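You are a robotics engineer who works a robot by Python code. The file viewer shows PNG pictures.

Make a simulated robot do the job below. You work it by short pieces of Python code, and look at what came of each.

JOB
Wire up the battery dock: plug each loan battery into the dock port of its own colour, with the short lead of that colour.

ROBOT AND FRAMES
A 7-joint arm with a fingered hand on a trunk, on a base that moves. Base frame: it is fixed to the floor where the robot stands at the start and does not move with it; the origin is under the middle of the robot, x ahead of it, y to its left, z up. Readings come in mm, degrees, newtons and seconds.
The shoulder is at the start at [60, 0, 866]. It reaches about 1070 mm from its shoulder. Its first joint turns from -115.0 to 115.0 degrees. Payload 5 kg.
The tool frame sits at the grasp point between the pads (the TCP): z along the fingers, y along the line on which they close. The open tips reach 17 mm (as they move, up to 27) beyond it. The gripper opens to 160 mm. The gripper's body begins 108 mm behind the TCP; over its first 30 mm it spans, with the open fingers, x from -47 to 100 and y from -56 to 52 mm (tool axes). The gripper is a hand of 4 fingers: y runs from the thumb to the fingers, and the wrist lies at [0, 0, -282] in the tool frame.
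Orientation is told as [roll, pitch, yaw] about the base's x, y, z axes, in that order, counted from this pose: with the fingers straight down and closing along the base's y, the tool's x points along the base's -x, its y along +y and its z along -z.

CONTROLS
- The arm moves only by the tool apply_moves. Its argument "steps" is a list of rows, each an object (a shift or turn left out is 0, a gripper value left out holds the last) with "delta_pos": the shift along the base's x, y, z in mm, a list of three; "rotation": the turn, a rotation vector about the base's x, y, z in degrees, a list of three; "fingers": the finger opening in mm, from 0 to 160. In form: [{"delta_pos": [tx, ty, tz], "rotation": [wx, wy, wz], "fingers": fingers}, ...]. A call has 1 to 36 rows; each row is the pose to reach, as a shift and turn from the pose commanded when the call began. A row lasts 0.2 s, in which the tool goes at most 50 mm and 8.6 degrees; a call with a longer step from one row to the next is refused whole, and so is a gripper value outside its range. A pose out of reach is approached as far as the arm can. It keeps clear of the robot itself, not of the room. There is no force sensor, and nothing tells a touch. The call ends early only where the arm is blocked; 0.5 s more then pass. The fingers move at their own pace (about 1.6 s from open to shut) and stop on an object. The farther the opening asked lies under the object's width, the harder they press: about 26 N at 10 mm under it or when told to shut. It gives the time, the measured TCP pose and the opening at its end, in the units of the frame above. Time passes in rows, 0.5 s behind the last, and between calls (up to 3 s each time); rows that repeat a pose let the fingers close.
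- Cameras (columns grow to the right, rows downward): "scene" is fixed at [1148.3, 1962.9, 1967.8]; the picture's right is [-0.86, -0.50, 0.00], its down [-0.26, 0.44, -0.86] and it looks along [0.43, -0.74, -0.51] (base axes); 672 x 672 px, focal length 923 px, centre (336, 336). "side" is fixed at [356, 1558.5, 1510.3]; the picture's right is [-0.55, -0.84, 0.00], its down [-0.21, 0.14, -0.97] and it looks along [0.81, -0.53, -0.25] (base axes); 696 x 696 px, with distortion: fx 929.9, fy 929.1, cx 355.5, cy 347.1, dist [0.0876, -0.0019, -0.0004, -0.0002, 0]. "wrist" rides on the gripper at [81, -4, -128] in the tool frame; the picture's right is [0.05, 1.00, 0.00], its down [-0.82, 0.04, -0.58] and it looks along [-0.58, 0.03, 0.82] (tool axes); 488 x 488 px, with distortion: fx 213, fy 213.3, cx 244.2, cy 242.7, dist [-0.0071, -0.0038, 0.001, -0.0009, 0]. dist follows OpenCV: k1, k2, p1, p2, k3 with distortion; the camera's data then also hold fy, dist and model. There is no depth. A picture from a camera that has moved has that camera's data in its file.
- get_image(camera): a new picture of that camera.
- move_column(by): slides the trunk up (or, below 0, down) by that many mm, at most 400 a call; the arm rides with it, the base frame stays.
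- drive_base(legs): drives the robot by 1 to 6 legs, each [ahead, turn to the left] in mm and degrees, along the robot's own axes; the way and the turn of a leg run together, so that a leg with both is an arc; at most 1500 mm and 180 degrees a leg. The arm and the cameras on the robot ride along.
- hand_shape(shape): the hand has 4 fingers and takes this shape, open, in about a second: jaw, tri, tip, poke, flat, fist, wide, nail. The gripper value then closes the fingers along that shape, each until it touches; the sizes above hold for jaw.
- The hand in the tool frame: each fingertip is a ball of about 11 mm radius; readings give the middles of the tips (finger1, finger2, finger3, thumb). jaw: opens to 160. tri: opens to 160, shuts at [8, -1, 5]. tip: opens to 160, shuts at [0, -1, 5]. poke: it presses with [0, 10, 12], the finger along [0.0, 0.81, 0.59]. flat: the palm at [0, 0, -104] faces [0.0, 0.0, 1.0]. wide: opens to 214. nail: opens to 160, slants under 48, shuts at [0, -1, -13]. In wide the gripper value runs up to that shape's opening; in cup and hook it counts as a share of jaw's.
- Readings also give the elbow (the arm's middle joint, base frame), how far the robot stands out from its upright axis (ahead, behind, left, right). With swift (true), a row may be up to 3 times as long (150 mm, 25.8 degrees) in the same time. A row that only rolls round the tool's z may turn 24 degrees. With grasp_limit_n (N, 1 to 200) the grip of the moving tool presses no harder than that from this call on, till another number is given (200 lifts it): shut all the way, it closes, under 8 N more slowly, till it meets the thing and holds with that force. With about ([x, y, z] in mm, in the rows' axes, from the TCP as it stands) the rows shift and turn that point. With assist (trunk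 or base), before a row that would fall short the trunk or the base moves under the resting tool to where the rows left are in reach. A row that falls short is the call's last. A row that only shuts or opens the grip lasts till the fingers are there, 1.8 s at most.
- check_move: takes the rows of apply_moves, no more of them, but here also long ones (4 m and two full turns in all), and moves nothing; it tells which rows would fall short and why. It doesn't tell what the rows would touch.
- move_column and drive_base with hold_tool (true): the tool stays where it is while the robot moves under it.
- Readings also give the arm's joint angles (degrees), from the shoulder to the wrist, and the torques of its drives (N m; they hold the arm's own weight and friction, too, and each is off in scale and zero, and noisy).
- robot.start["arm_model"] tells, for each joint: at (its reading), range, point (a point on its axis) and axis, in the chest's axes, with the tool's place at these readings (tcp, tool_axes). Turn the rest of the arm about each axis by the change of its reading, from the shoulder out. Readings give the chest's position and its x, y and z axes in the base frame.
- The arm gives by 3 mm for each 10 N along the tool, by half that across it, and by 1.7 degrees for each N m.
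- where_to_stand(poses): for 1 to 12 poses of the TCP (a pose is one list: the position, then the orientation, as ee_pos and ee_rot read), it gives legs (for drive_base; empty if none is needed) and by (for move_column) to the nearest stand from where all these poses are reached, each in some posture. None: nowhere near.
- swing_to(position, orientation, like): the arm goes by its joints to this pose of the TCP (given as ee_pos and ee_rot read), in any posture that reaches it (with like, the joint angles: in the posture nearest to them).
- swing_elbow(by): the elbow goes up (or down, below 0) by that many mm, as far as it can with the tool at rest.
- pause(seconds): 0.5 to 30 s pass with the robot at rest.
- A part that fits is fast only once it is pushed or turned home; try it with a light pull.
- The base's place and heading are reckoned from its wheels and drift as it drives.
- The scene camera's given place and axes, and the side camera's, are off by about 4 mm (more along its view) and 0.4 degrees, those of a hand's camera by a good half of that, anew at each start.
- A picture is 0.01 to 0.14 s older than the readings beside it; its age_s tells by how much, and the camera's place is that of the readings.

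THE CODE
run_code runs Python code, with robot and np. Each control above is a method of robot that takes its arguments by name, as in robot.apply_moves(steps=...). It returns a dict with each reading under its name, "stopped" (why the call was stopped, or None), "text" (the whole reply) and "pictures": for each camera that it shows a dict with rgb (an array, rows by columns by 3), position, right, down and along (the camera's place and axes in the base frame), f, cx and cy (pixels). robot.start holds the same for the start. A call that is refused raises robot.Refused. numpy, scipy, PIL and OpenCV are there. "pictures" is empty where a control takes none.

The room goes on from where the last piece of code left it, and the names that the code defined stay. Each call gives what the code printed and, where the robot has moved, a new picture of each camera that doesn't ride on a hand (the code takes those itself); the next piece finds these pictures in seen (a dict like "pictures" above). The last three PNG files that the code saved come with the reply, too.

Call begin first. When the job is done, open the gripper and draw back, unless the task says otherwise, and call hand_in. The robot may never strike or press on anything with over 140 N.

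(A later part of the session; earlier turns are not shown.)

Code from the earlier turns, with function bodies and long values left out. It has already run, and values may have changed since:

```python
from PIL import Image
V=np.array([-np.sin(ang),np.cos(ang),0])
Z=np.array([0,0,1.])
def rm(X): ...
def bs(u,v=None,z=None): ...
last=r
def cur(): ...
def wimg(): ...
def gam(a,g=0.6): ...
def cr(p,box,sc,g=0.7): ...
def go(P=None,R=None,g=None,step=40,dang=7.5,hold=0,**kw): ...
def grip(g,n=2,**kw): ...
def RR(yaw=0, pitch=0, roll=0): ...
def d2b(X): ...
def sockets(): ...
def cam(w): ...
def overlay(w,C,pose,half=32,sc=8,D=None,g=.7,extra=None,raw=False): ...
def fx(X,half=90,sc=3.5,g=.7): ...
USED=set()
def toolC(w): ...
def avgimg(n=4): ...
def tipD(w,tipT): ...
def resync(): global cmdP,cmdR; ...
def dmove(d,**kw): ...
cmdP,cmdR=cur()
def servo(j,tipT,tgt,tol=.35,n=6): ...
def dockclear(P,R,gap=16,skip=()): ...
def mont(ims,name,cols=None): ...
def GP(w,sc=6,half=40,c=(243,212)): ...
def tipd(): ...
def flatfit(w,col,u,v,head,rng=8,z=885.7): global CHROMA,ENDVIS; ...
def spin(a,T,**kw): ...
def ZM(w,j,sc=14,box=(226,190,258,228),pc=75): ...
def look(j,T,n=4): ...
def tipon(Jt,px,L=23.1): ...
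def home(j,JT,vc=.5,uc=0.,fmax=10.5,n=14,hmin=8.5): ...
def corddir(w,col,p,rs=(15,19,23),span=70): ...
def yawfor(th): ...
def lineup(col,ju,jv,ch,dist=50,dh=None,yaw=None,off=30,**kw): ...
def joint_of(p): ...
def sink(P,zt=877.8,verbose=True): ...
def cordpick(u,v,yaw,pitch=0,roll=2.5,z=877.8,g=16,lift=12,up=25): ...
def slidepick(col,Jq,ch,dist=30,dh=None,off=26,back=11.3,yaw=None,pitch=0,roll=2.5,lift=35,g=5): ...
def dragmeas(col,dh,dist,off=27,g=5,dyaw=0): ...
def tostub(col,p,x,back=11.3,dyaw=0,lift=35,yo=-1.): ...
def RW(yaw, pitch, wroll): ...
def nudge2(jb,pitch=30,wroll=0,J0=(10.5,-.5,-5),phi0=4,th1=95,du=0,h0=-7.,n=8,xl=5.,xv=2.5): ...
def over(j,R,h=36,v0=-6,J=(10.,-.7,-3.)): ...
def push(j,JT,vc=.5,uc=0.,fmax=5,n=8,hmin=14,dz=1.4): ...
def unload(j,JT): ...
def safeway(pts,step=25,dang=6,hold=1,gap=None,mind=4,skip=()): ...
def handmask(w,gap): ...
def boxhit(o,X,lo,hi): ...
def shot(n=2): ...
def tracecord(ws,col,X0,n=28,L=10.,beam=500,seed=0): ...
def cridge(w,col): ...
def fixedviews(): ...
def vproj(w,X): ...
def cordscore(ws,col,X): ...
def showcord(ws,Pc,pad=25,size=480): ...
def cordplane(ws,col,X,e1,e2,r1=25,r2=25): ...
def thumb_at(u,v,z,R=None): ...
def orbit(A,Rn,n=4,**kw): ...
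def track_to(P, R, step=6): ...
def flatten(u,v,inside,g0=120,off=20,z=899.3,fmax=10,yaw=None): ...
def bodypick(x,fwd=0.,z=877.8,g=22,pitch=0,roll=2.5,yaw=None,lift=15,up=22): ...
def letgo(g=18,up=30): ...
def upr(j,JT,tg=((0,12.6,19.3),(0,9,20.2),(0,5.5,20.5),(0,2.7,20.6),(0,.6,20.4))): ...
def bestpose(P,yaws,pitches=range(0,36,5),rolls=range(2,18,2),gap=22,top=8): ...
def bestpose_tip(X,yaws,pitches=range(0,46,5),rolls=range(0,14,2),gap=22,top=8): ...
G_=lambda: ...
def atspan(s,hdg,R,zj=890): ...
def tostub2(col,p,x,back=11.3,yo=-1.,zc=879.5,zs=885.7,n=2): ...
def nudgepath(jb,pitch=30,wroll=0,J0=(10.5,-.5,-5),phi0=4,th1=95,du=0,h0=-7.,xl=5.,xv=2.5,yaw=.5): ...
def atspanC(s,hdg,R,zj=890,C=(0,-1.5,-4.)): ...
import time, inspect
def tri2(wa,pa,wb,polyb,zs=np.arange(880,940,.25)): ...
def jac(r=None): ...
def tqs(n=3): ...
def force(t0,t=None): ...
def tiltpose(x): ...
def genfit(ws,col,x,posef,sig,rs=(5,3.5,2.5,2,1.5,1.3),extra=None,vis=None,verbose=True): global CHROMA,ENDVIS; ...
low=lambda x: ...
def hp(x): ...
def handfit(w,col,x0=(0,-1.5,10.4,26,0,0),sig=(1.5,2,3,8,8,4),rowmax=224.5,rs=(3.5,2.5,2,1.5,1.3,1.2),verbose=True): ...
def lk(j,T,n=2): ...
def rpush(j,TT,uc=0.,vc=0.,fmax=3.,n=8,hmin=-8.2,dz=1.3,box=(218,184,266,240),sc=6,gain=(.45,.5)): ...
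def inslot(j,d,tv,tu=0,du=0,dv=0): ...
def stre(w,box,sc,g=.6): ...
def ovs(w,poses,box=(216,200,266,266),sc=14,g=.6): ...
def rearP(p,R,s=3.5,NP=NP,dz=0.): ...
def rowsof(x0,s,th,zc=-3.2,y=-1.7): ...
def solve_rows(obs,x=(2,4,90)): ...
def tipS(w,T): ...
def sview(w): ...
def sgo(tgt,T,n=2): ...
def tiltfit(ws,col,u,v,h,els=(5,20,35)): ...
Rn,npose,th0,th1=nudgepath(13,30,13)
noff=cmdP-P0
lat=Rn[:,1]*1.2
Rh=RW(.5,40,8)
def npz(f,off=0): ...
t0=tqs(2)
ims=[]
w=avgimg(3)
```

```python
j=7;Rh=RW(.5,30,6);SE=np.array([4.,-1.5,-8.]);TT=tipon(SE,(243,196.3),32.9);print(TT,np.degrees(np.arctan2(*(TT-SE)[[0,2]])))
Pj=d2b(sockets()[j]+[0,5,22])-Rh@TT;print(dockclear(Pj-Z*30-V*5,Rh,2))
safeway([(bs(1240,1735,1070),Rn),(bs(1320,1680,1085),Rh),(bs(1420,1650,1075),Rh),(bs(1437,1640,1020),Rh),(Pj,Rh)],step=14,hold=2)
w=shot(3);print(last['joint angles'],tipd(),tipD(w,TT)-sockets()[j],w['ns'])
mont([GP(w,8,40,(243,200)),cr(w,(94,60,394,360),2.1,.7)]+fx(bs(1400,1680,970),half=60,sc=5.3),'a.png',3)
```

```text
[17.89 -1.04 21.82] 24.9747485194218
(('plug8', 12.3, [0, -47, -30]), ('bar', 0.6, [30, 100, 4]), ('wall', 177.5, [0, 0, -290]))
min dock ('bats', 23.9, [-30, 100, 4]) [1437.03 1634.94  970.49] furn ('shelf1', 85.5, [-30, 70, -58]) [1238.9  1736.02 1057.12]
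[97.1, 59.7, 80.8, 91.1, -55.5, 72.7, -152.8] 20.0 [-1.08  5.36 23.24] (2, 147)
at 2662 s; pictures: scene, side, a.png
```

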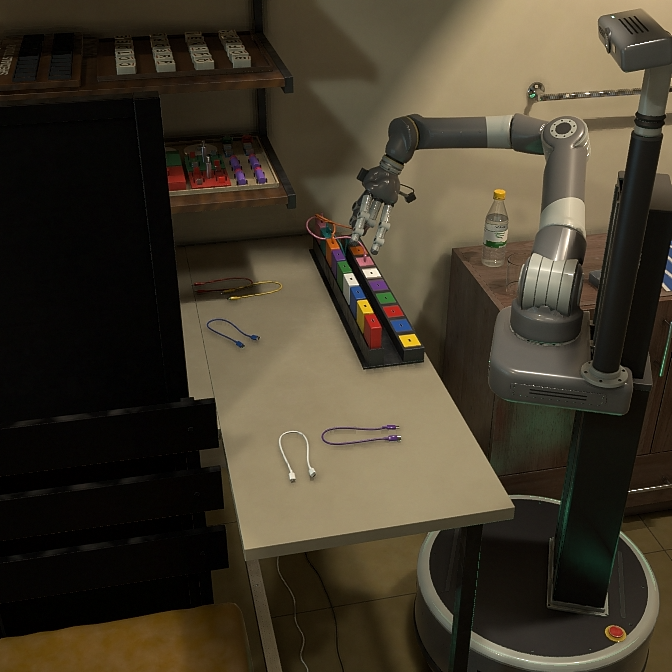

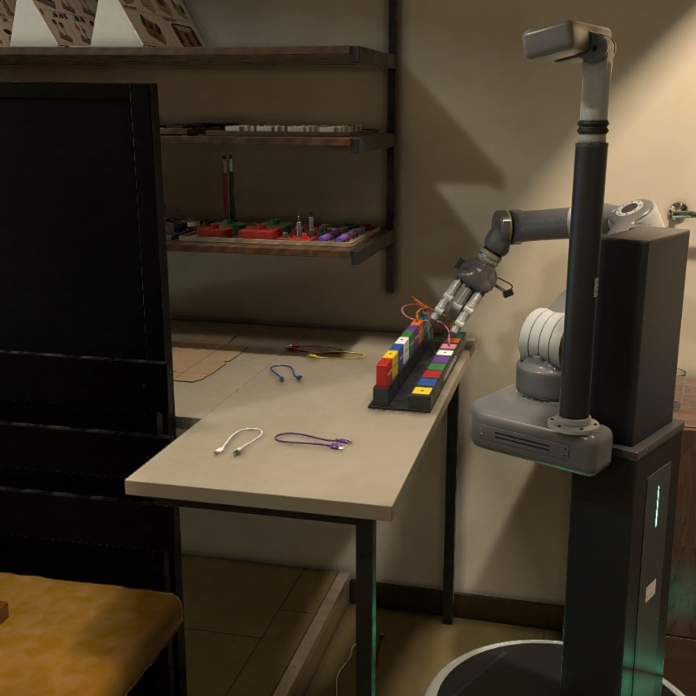

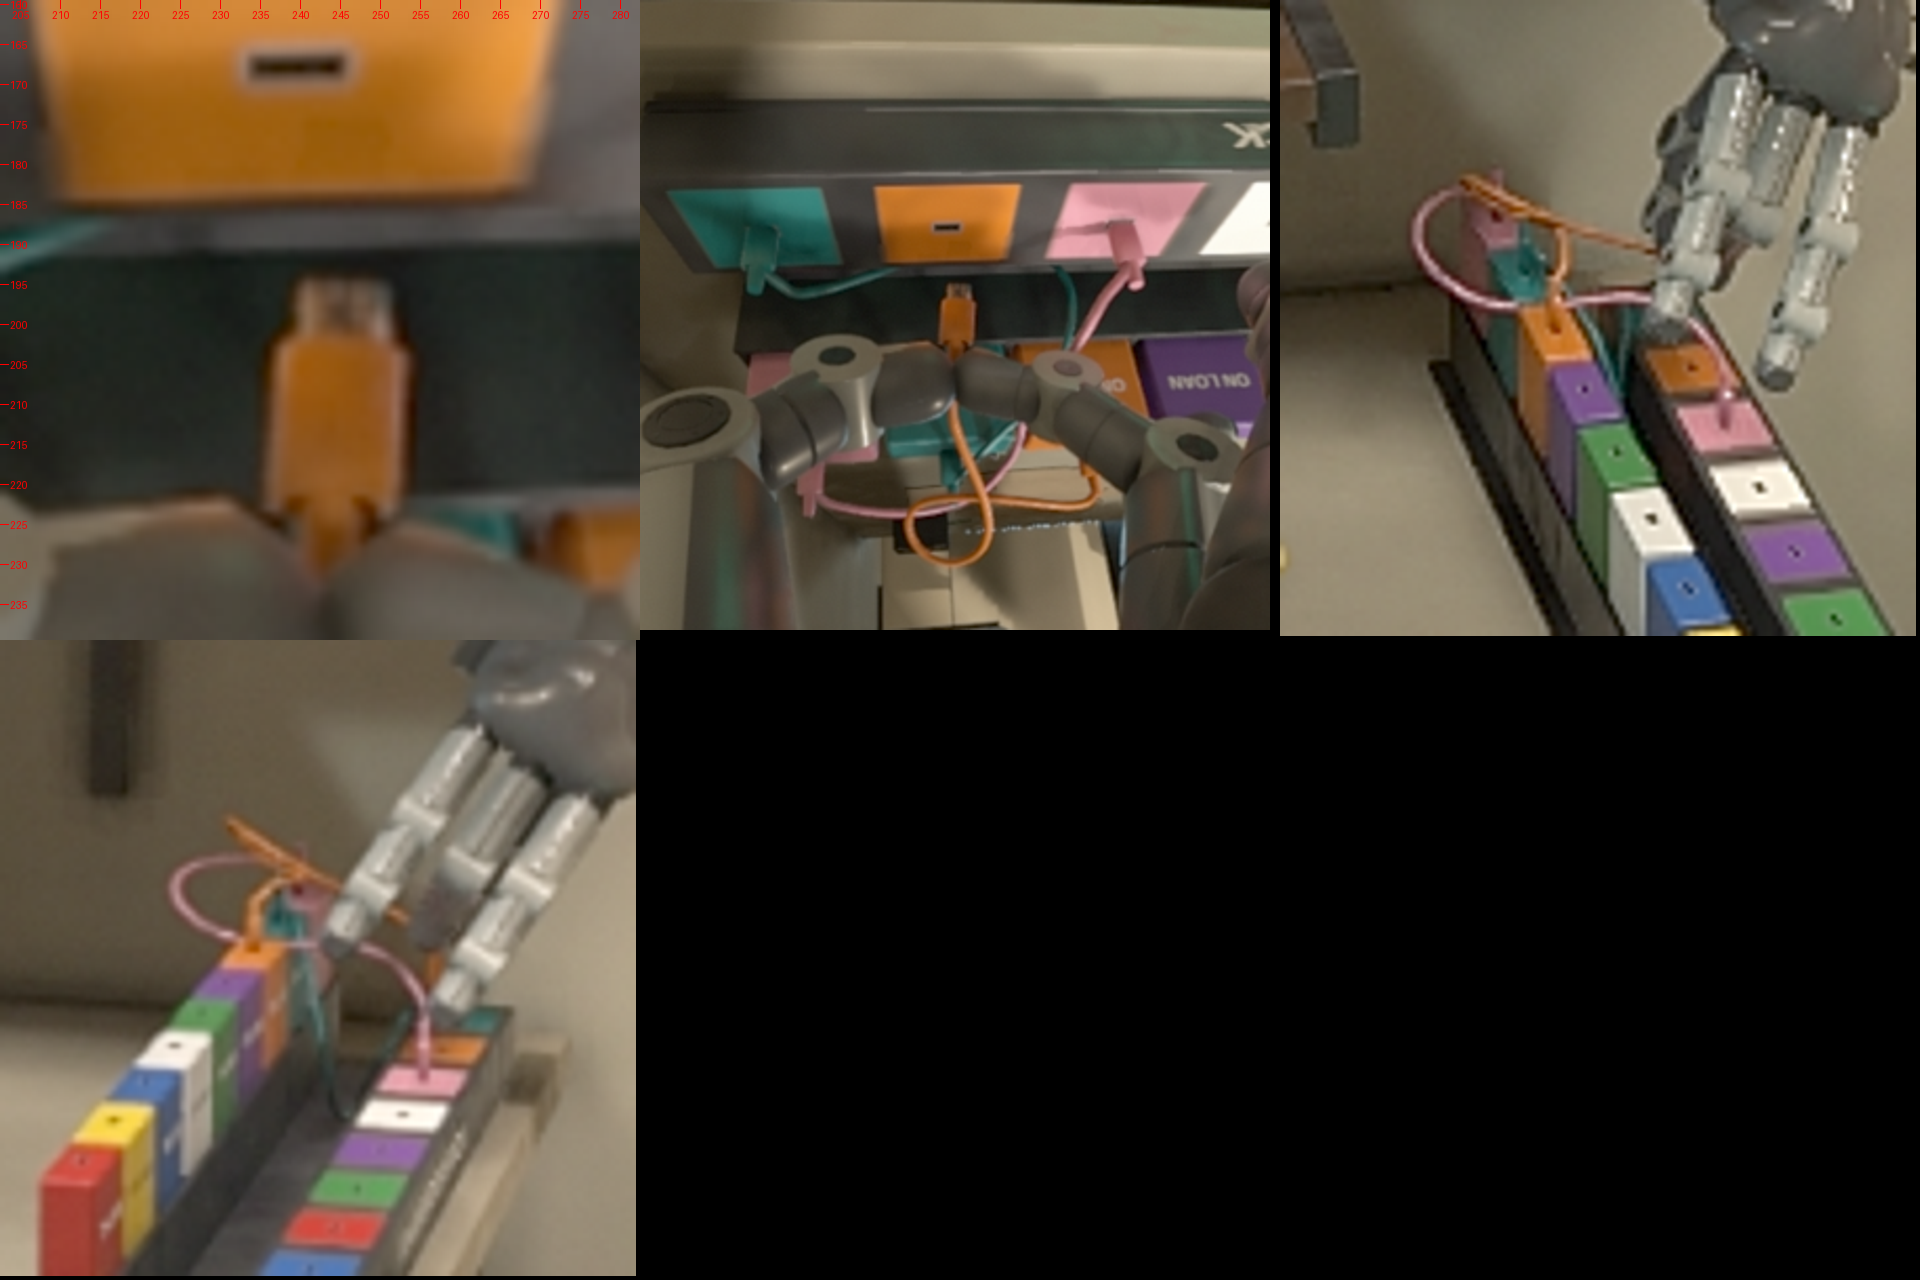

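```python
TT=tipon(SE,(245.4,195.3),32.9);BB=(220,178,268,234)
w,t_=servo(j,TT,(0,5,6),tol=.5);t0=tqs(3);ims=[ZM(w,j,7,BB)]
for k in range(8):
    e=np.array([0,5,0])-t_;dmove([e[0]*.5,e[1]*.5,-1.5]);w,t_=lk(j,TT);F=force(t0);print(t_,F,tipd());ims.append(ZM(w,j,7,BB))
    if F[2]<-1.6 or t_[2]<-4:break
mont(ims,'a.png',5)
```

```text
[0.31 4.41 3.87] [-0.16 -0.26  0.35] 20.0
[0.45 4.35 2.74] [ 0.14  0.29 -0.09] 20.0
[-0.31  4.57  0.51] [-0.14 -0.04 -0.23] 20.0
[ 0.09  4.6  -0.1 ] [-0.09 -0.78 -0.63] 20.0
[ 0.53  4.73 -0.4 ] [-0.16 -0.43 -3.52] 20.0
at 2671 s; pictures: scene, side, a.png
```

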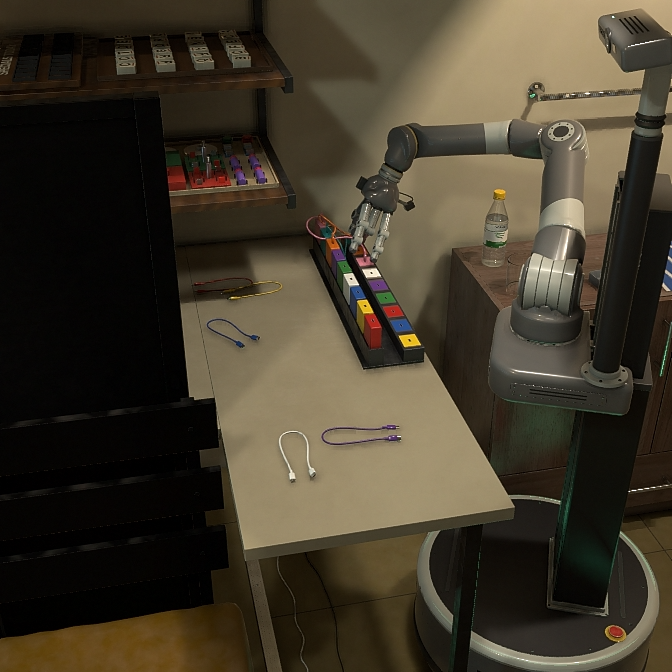

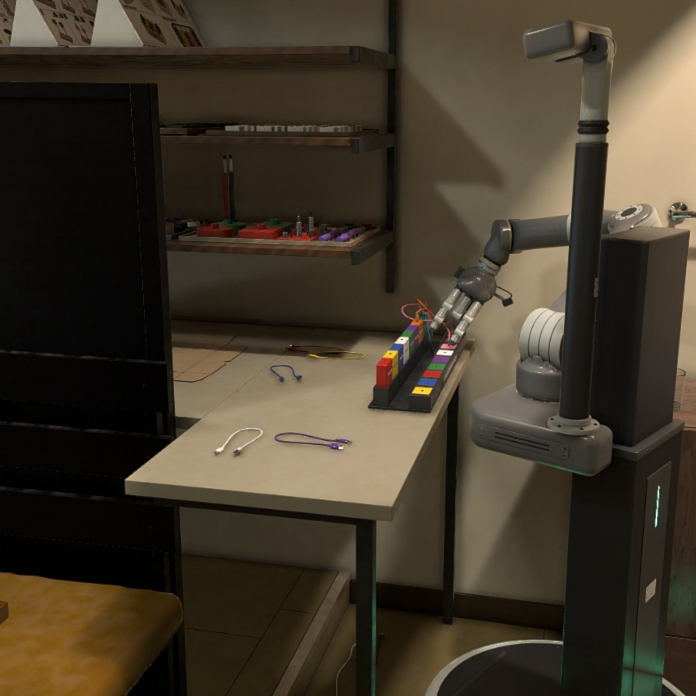

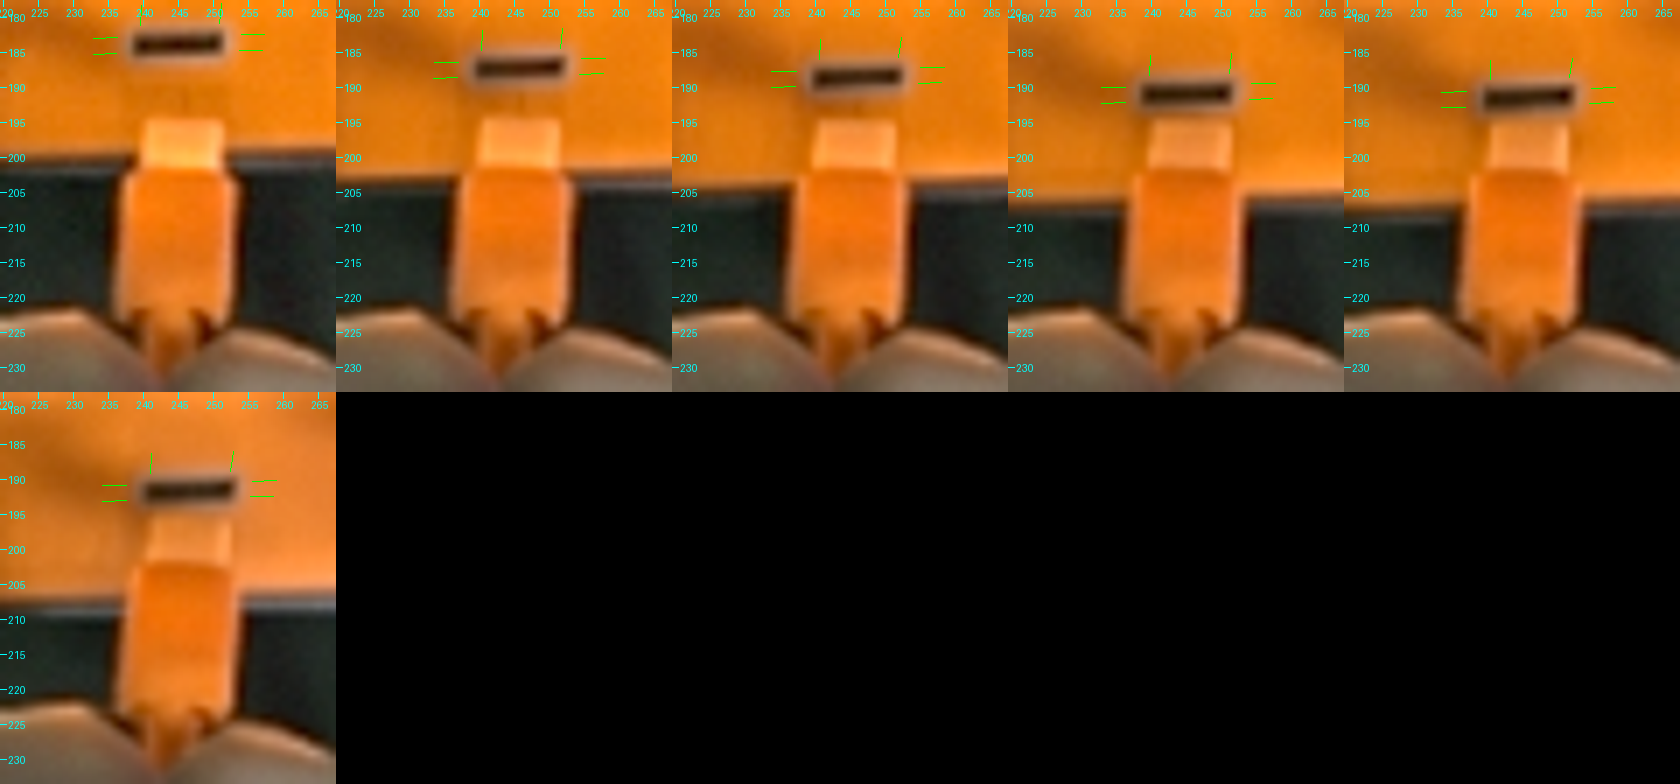

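```python
dmove([0,0,4]);orbit(cmdP+cmdR@TT,RW(.5,28,2.5),n=2)
TT=tipon(SE,(245.9,195.4),32.9)
w,t_=servo(j,TT,(0,0.2,2.),tol=.25);w,t_=lk(j,TT,4);print(t_);t0=tqs(3)
mont([ZM(w,j,16,(226,182,266,234))],'a.png')
```

```text
[-0.17  0.4   2.16]
at 2677 s; pictures: scene, side, a.png
```

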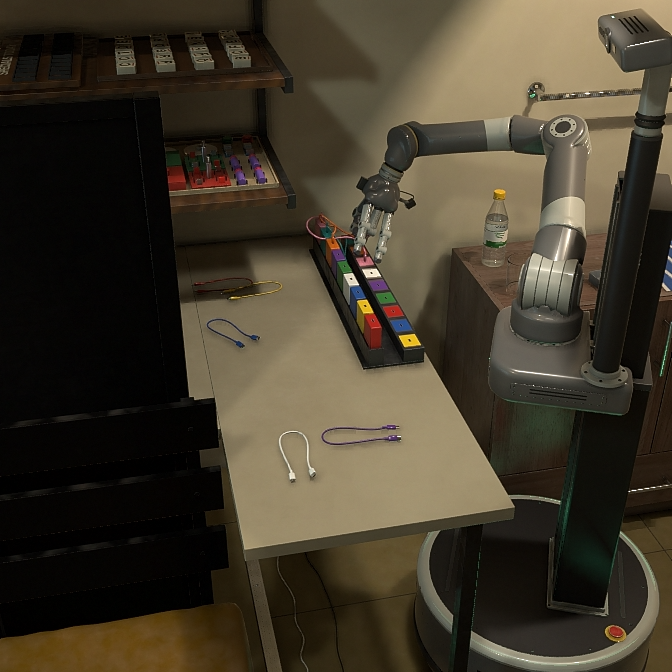

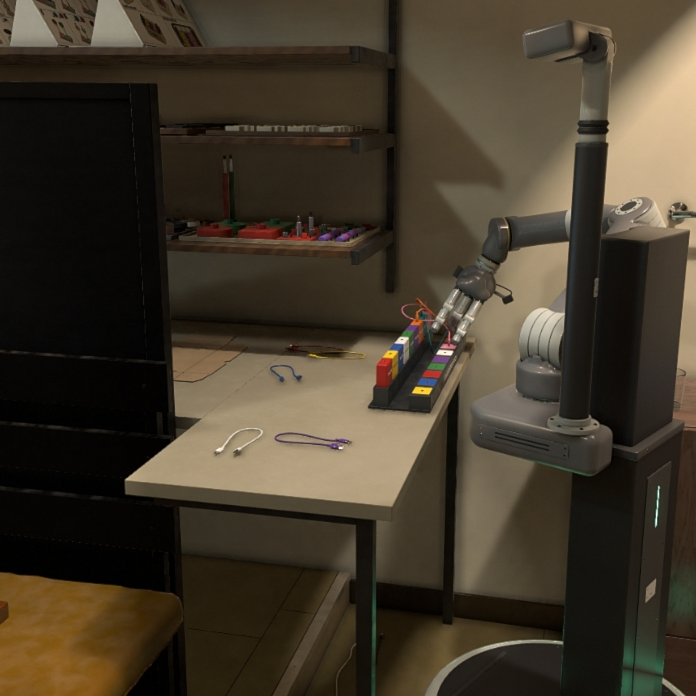

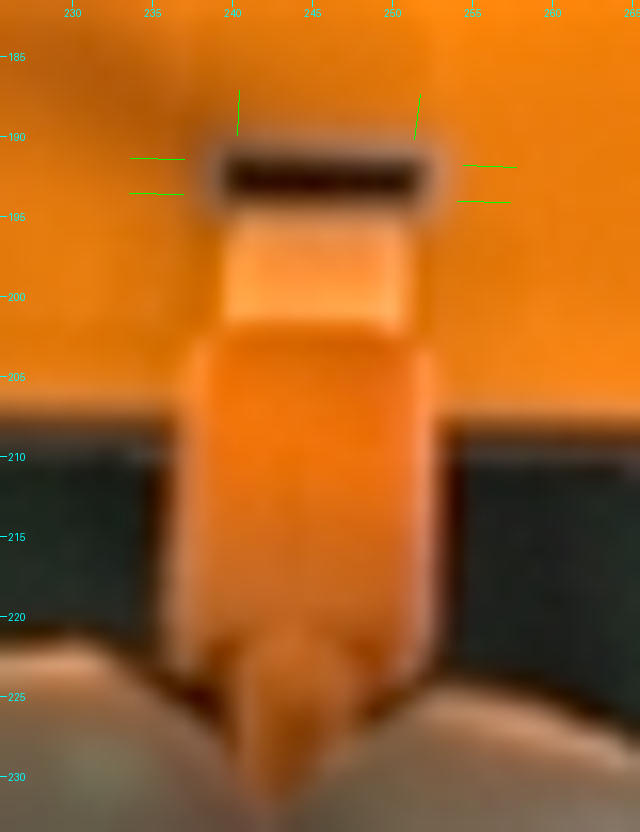

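```python
BB=(224,184,268,236)
ims=rpush(j,TT,-.25,0.2,fmax=2.8,n=6,hmin=-3.2,box=BB,sc=7)
w,t_=lk(j,TT,4);print('stub end',tipD(w,SE)-sockets()[j])
mont(ims+[ovs(w,[inslot(j,2,0,0)],box=BB,sc=7)],'a.png',6)
```

```text
[-0.14 -0.21  1.22] [-0.16 -0.22  0.57] 20.0
[ 0.03 -0.16  0.34] [-0.07  0.43 -0.92] 20.0
[ 0.18 -0.41 -0.97] [-0.51 -0.48 -1.38] 20.0
[-0.19 -0.79 -1.72] [-0.83 -0.52 -3.22] 20.0
stub end [ 3.67 -1.01 30.94]
at 2679 s; pictures: scene, side, a.png
```

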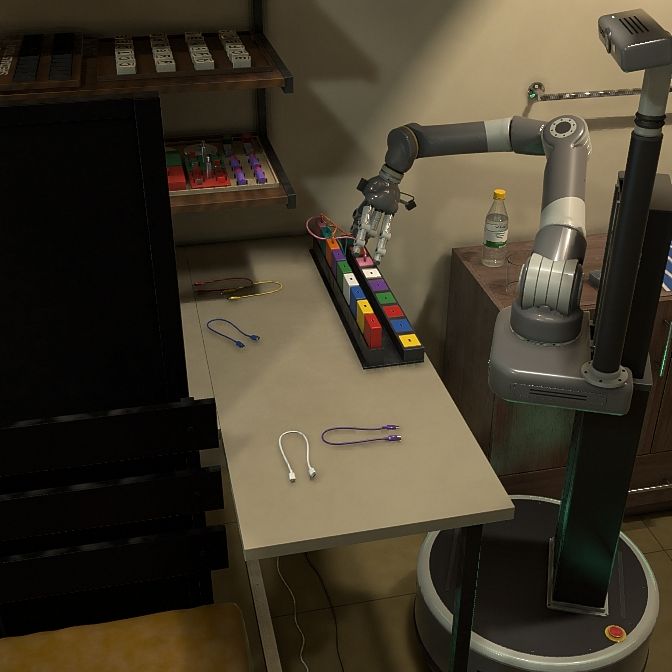

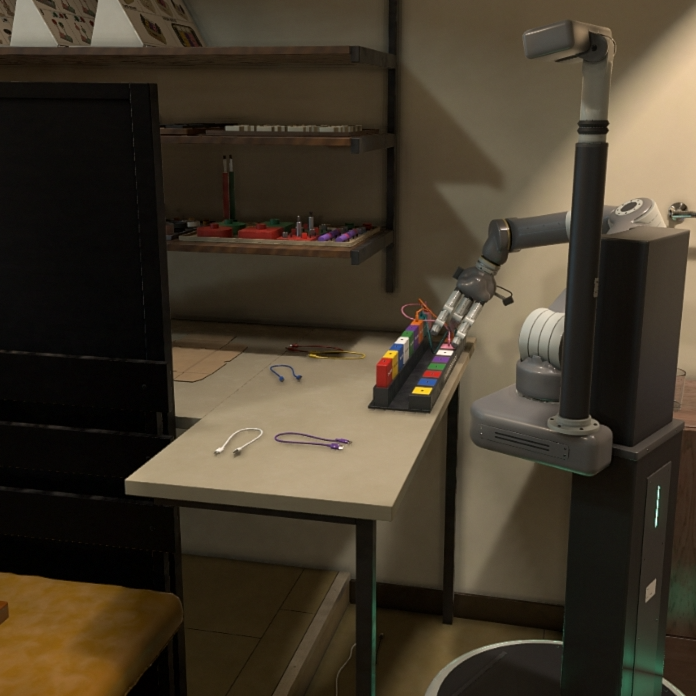

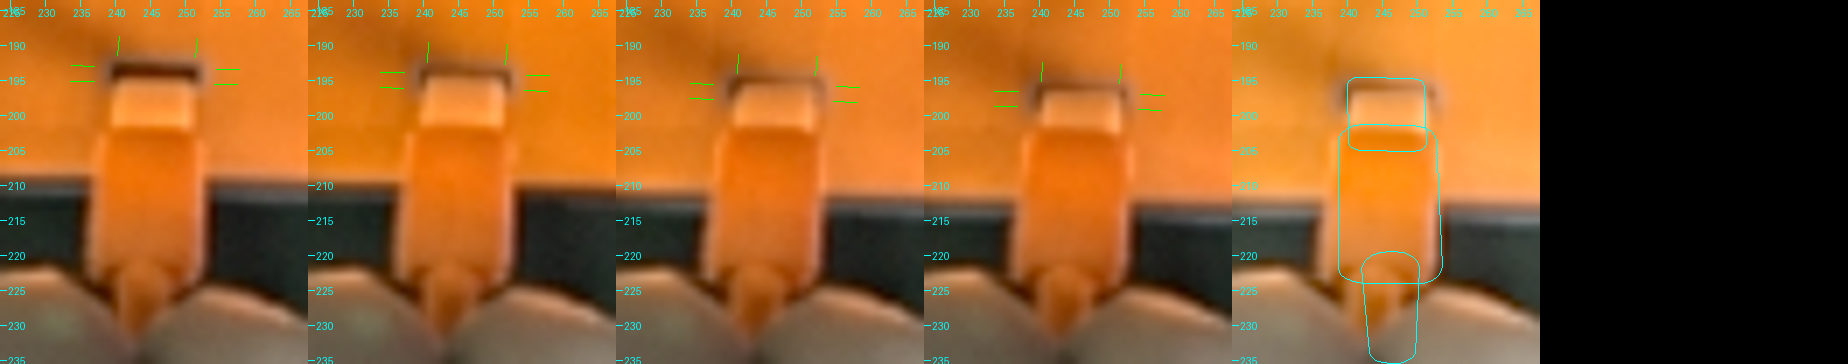

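```python
dmove([-1.5,.2,0]);orbit(cmdP+cmdR@SE,RW(.5,30,6),n=3);dmove([-1.2,0,0]);w,t_=lk(j,SE,4);print(t_,force(t0))
mont([ovs(w,[inslot(j,1.7,0,0)],box=BB,sc=14)],'a.png',6)
```

```text
[ 1.26 -0.62 31.25] [-1.44 -0.31 -2.34]
at 2682 s; pictures: scene, side, a.png
```

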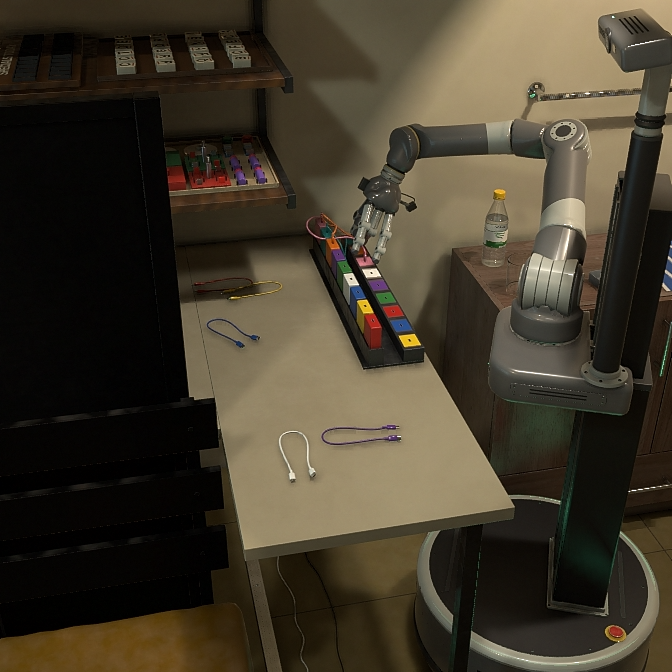

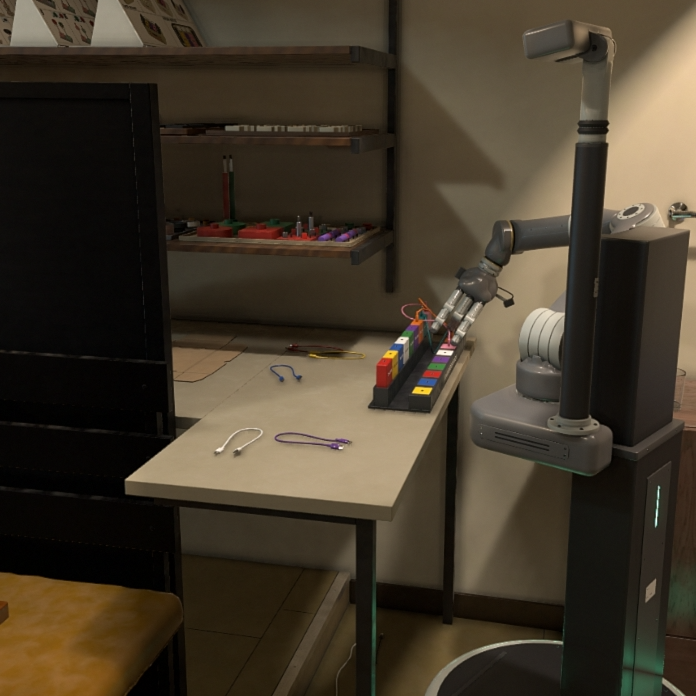

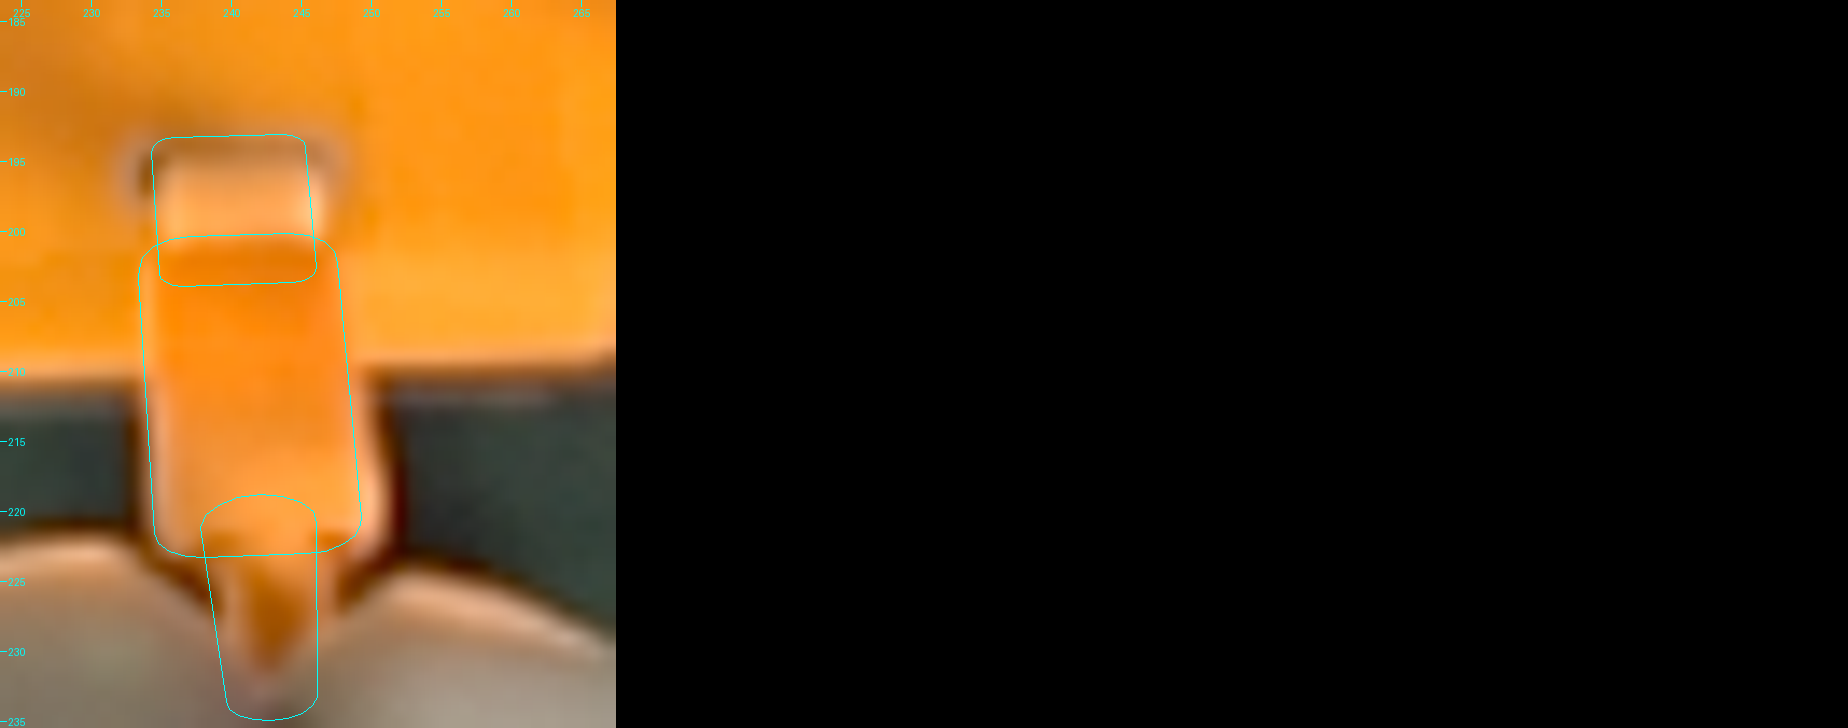

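```python
grip(0,3,grasp_limit_n=9);print(tipd())
ims=rpush(j,SE,1.4,-0.3,fmax=11.5,n=9,hmin=24.,box=BB,sc=6)
mont(ims,'a.png',7)
```

```text
18.6
[ 0.67 -0.8  30.66] [-1.97 -1.21 -4.58] 18.6
[ 0.55  0.14 29.6 ] [-2.26 -1.4  -5.2 ] 18.6
[ 1.32 -0.39 29.16] [-2.66 -1.26 -6.34] 18.6
[ 1.22 -0.64 28.64] [-3.13 -1.81 -8.01] 18.6
[ 2.57 -0.04 27.56] [-3.38 -1.88 -8.77] 18.6
[ 1.49 -0.25 25.49] [-2.74 -0.89 -6.91] 18.6
[ 1.42  0.2  25.06] [-2.98 -0.96 -6.68] 18.6
[ 1.28 -0.12 24.36] [-2.8  -0.89 -8.91] 18.6
[ 1.42 -0.36 24.  ] [-3.23 -2.41 -9.68] 18.6
at 2688 s; pictures: scene, side, a.png
```

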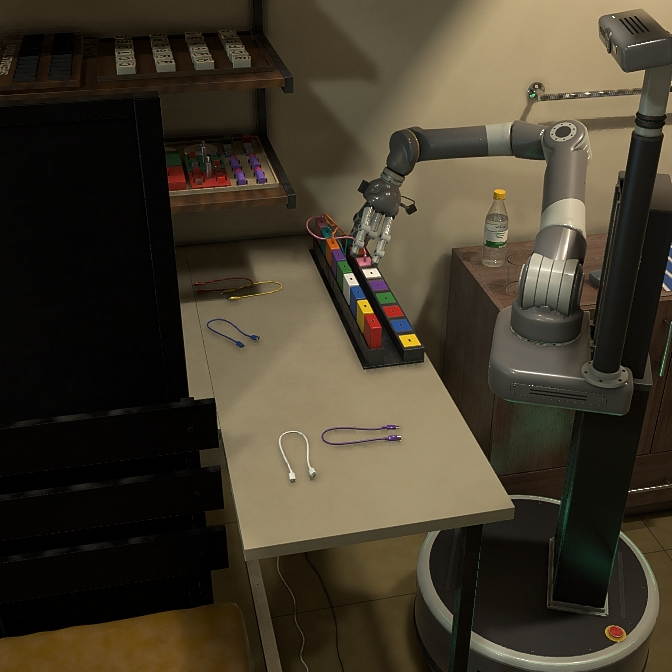

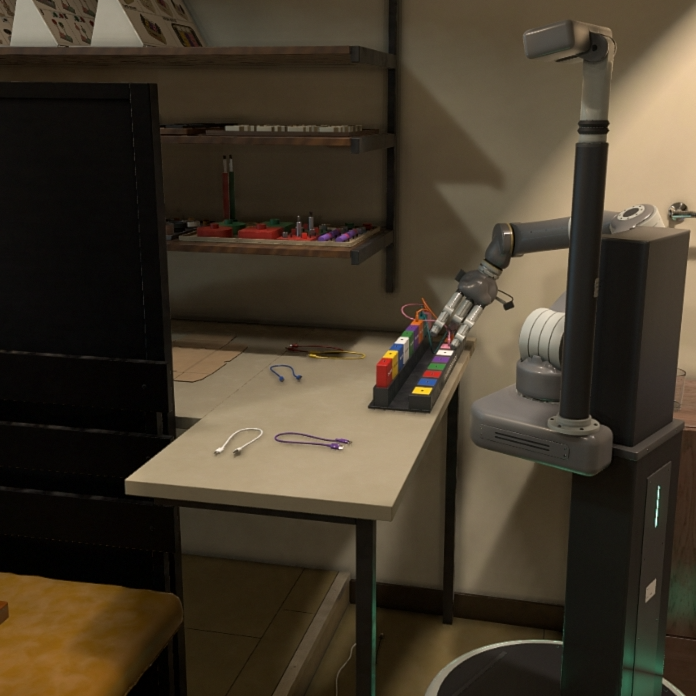

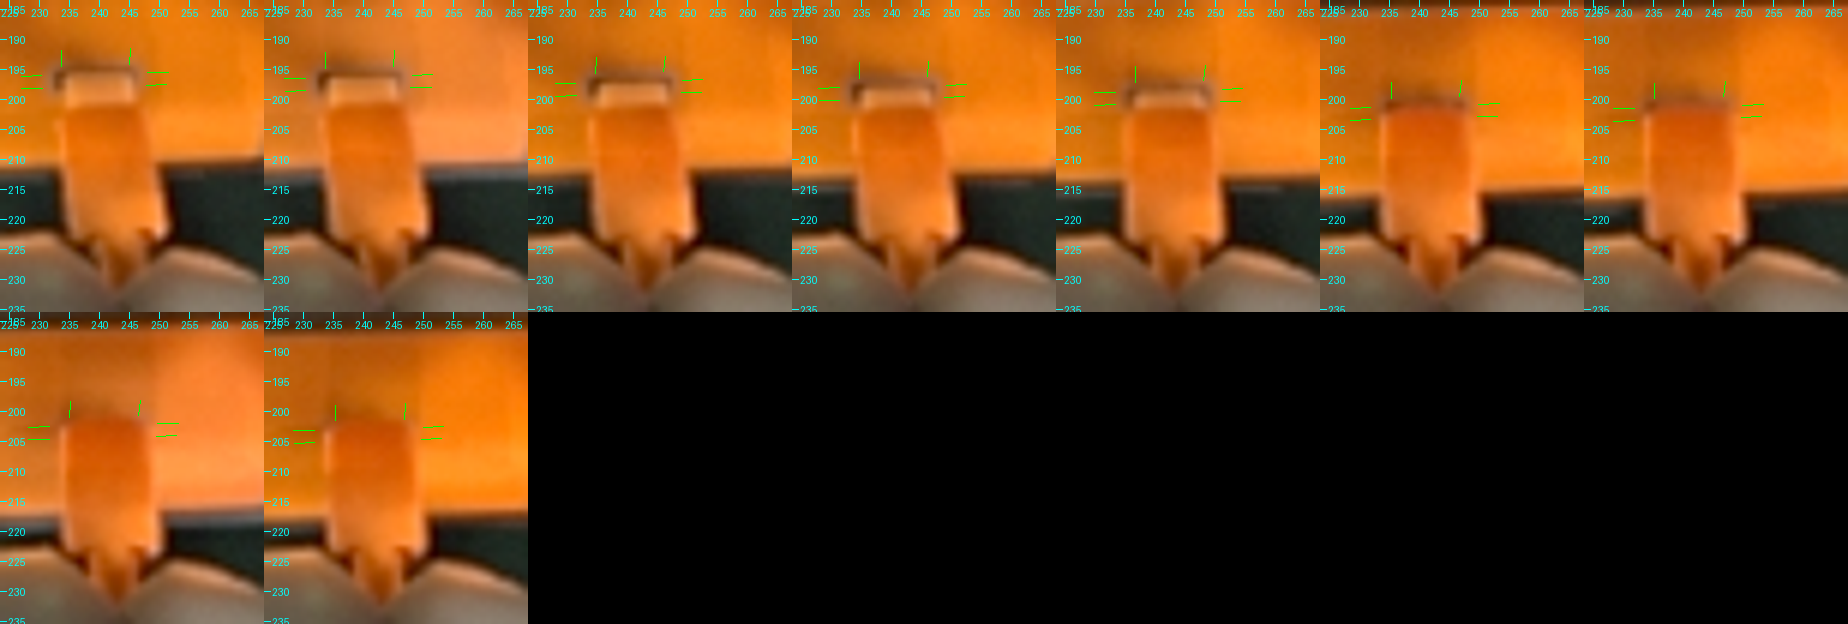

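```python
ims=rpush(j,SE,1.4,-0.3,fmax=11.5,n=2,hmin=22.,box=BB,sc=6)
def release(j,g=16):
    for k in range(8):
        dmove([0,0,1.8]);F=force(t0)
        if F[2]>-2.5:break
    print('left',F);grip(g,4,grasp_limit_n=200);USED.add(j);resync()
    go(cmdP-cmdR[:,2]*5-V*6,step=4,hold=1);go(cmdP-V*16+Z*8,step=6,hold=1);w=shot(4)
    return ovs(w,[inslot(j,7.7,0,0)],box=(206,176,276,256),sc=9,g=.8)
im=release(j)
mont([im]+fx(bs(1400,1680,970),half=60,sc=5.3),'a.png',3)
```

```text
[ 1.53 -0.48 23.7 ] [ -2.52  -1.65 -12.41] 18.9
left [-0.55  0.62 -1.06]
at 2695 s; pictures: scene, side, a.png
```

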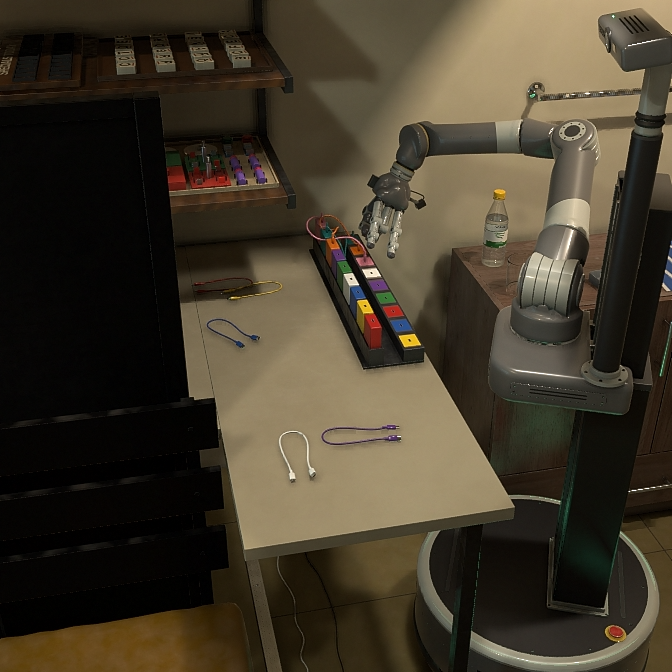

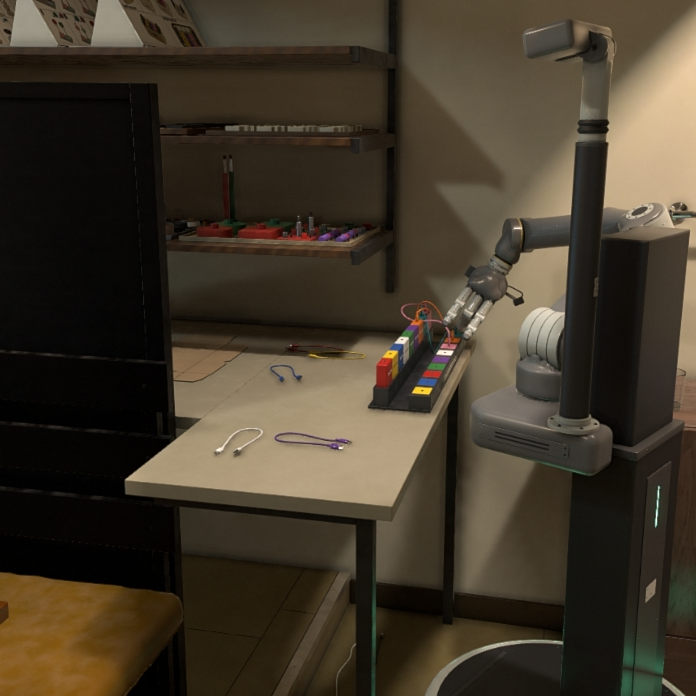

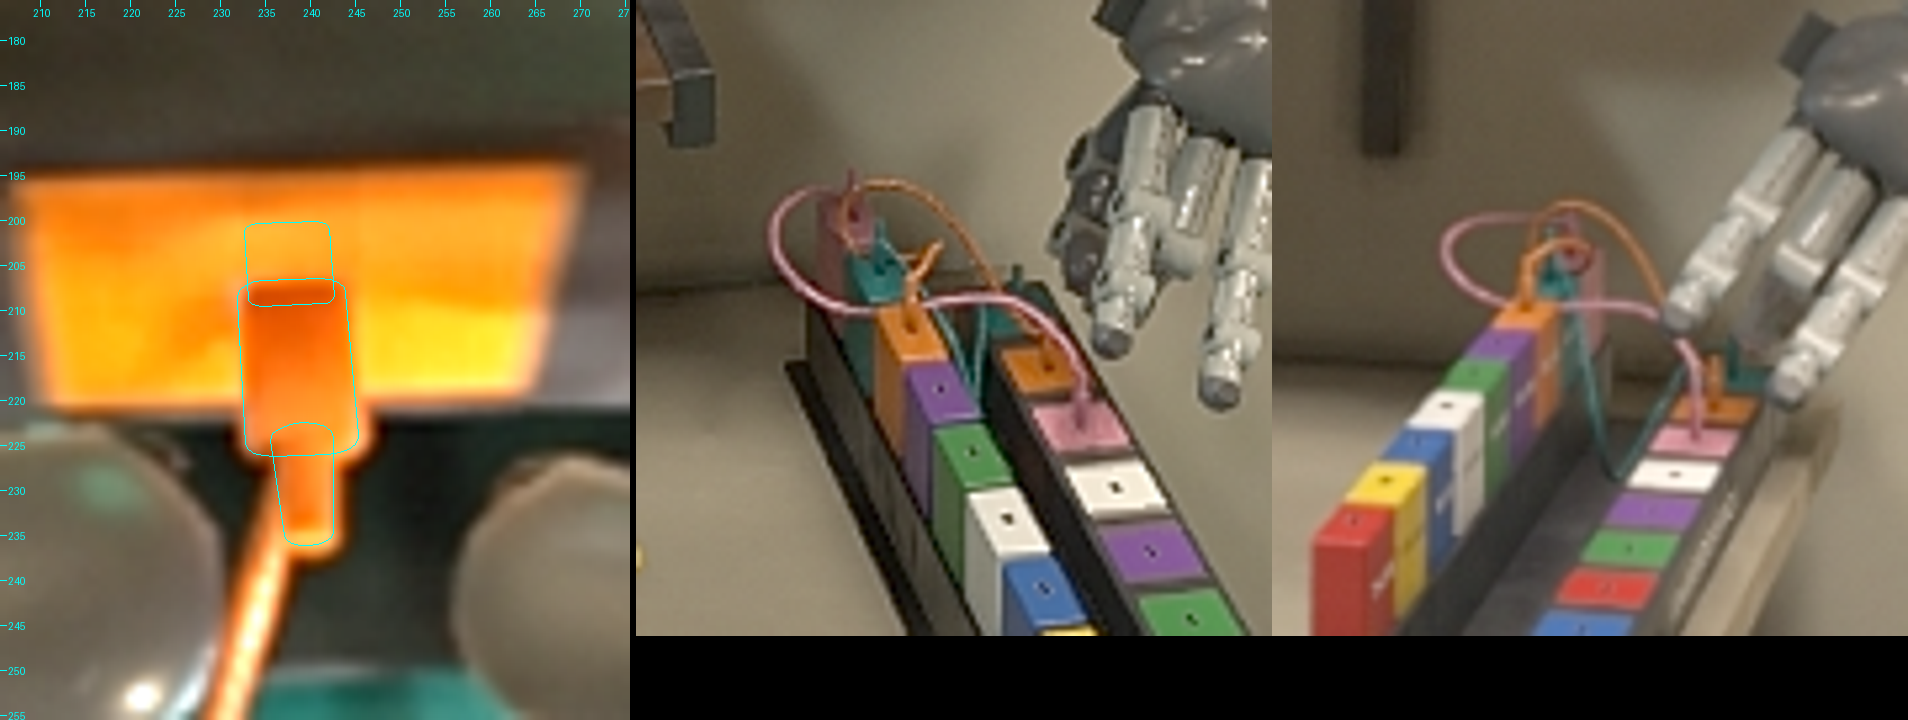

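```python
print(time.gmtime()[3:6])
R=RR(-90,0,3)
safeway([(cmdP+Z*60-V*10,cmdR),(bs(1250,1600,1100),RR(0,15,3)),(bs(900,1720,1080),RR(-45,0,3)),(bs(660,1890,1000),R),(bs(640,1906,915),R)],step=35,dang=7,hold=2)
w=avgimg(3);print(last['joint angles'])
p,x=flatfit(w,'white',617,1906,180,rng=14)
mont([overlay(w,cam(w),p,half=40,sc=8),cr(w,(44,20,444,420),1.6,.7)],'a.png')
```

```text
(7, 15, 54)
min dock ('plug7', 46.6, [0, -26, -2]) [1435.36 1602.98  982.02] furn ('chair', 49.9, [-30, 124, -14]) [ 640. 1906.  915.]
[-15.3, 45.4, 53.8, 86.9, -62.8, 77.7, 30.0]
coarse 1.0 [ 621.24 1906.16  885.7 ] 185.0
flat [ 621.67 1906.3   182.19] 50.3
at 2702 s; pictures: scene, side, a.png
```

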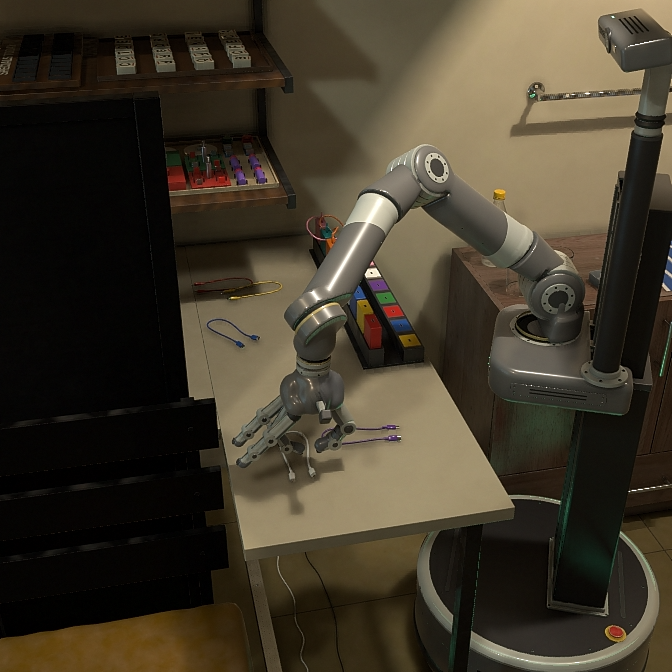

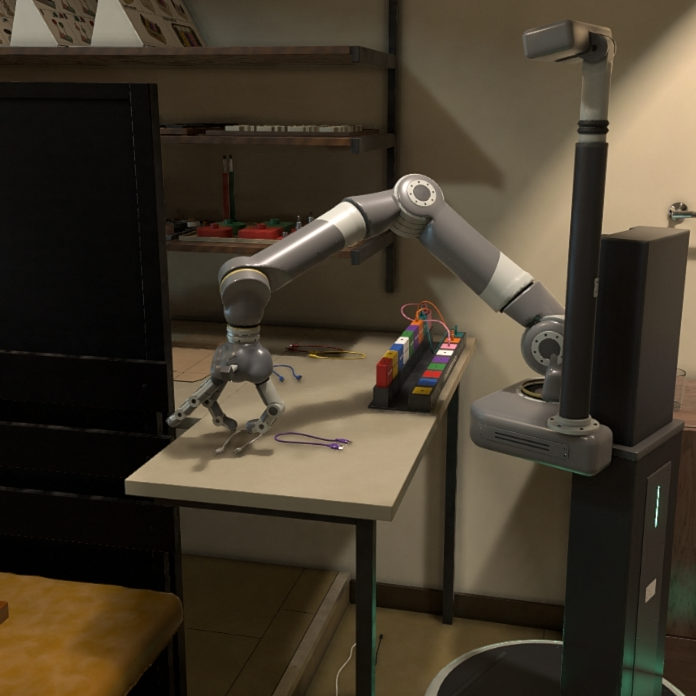

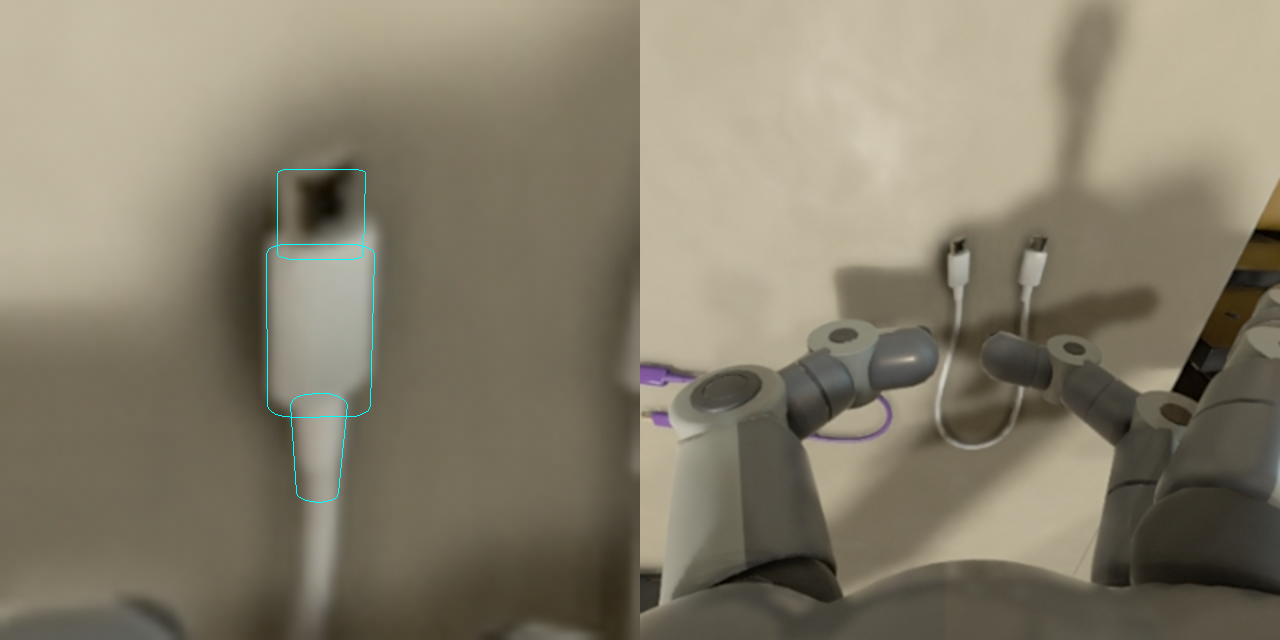

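```python
import time,inspect
w1=avgimg(4)
print(rm(cur()[0]),x)
Image.fromarray(np.hstack([gam(w1,.8).astype(np.uint8)])).resize((976,976)).save('a.png')
Image.fromarray(np.hstack([overlay(w1,cam(w1),p,half=32,sc=10,g=1,raw=True),overlay(w1,cam(w1),p,half=32,sc=10,g=1)])).save('b.png')
```

```text
[ 640.21 1906.92  916.9 ] [ 621.67 1906.3   182.19]
at 2702 s; pictures: a.png, b.png
```

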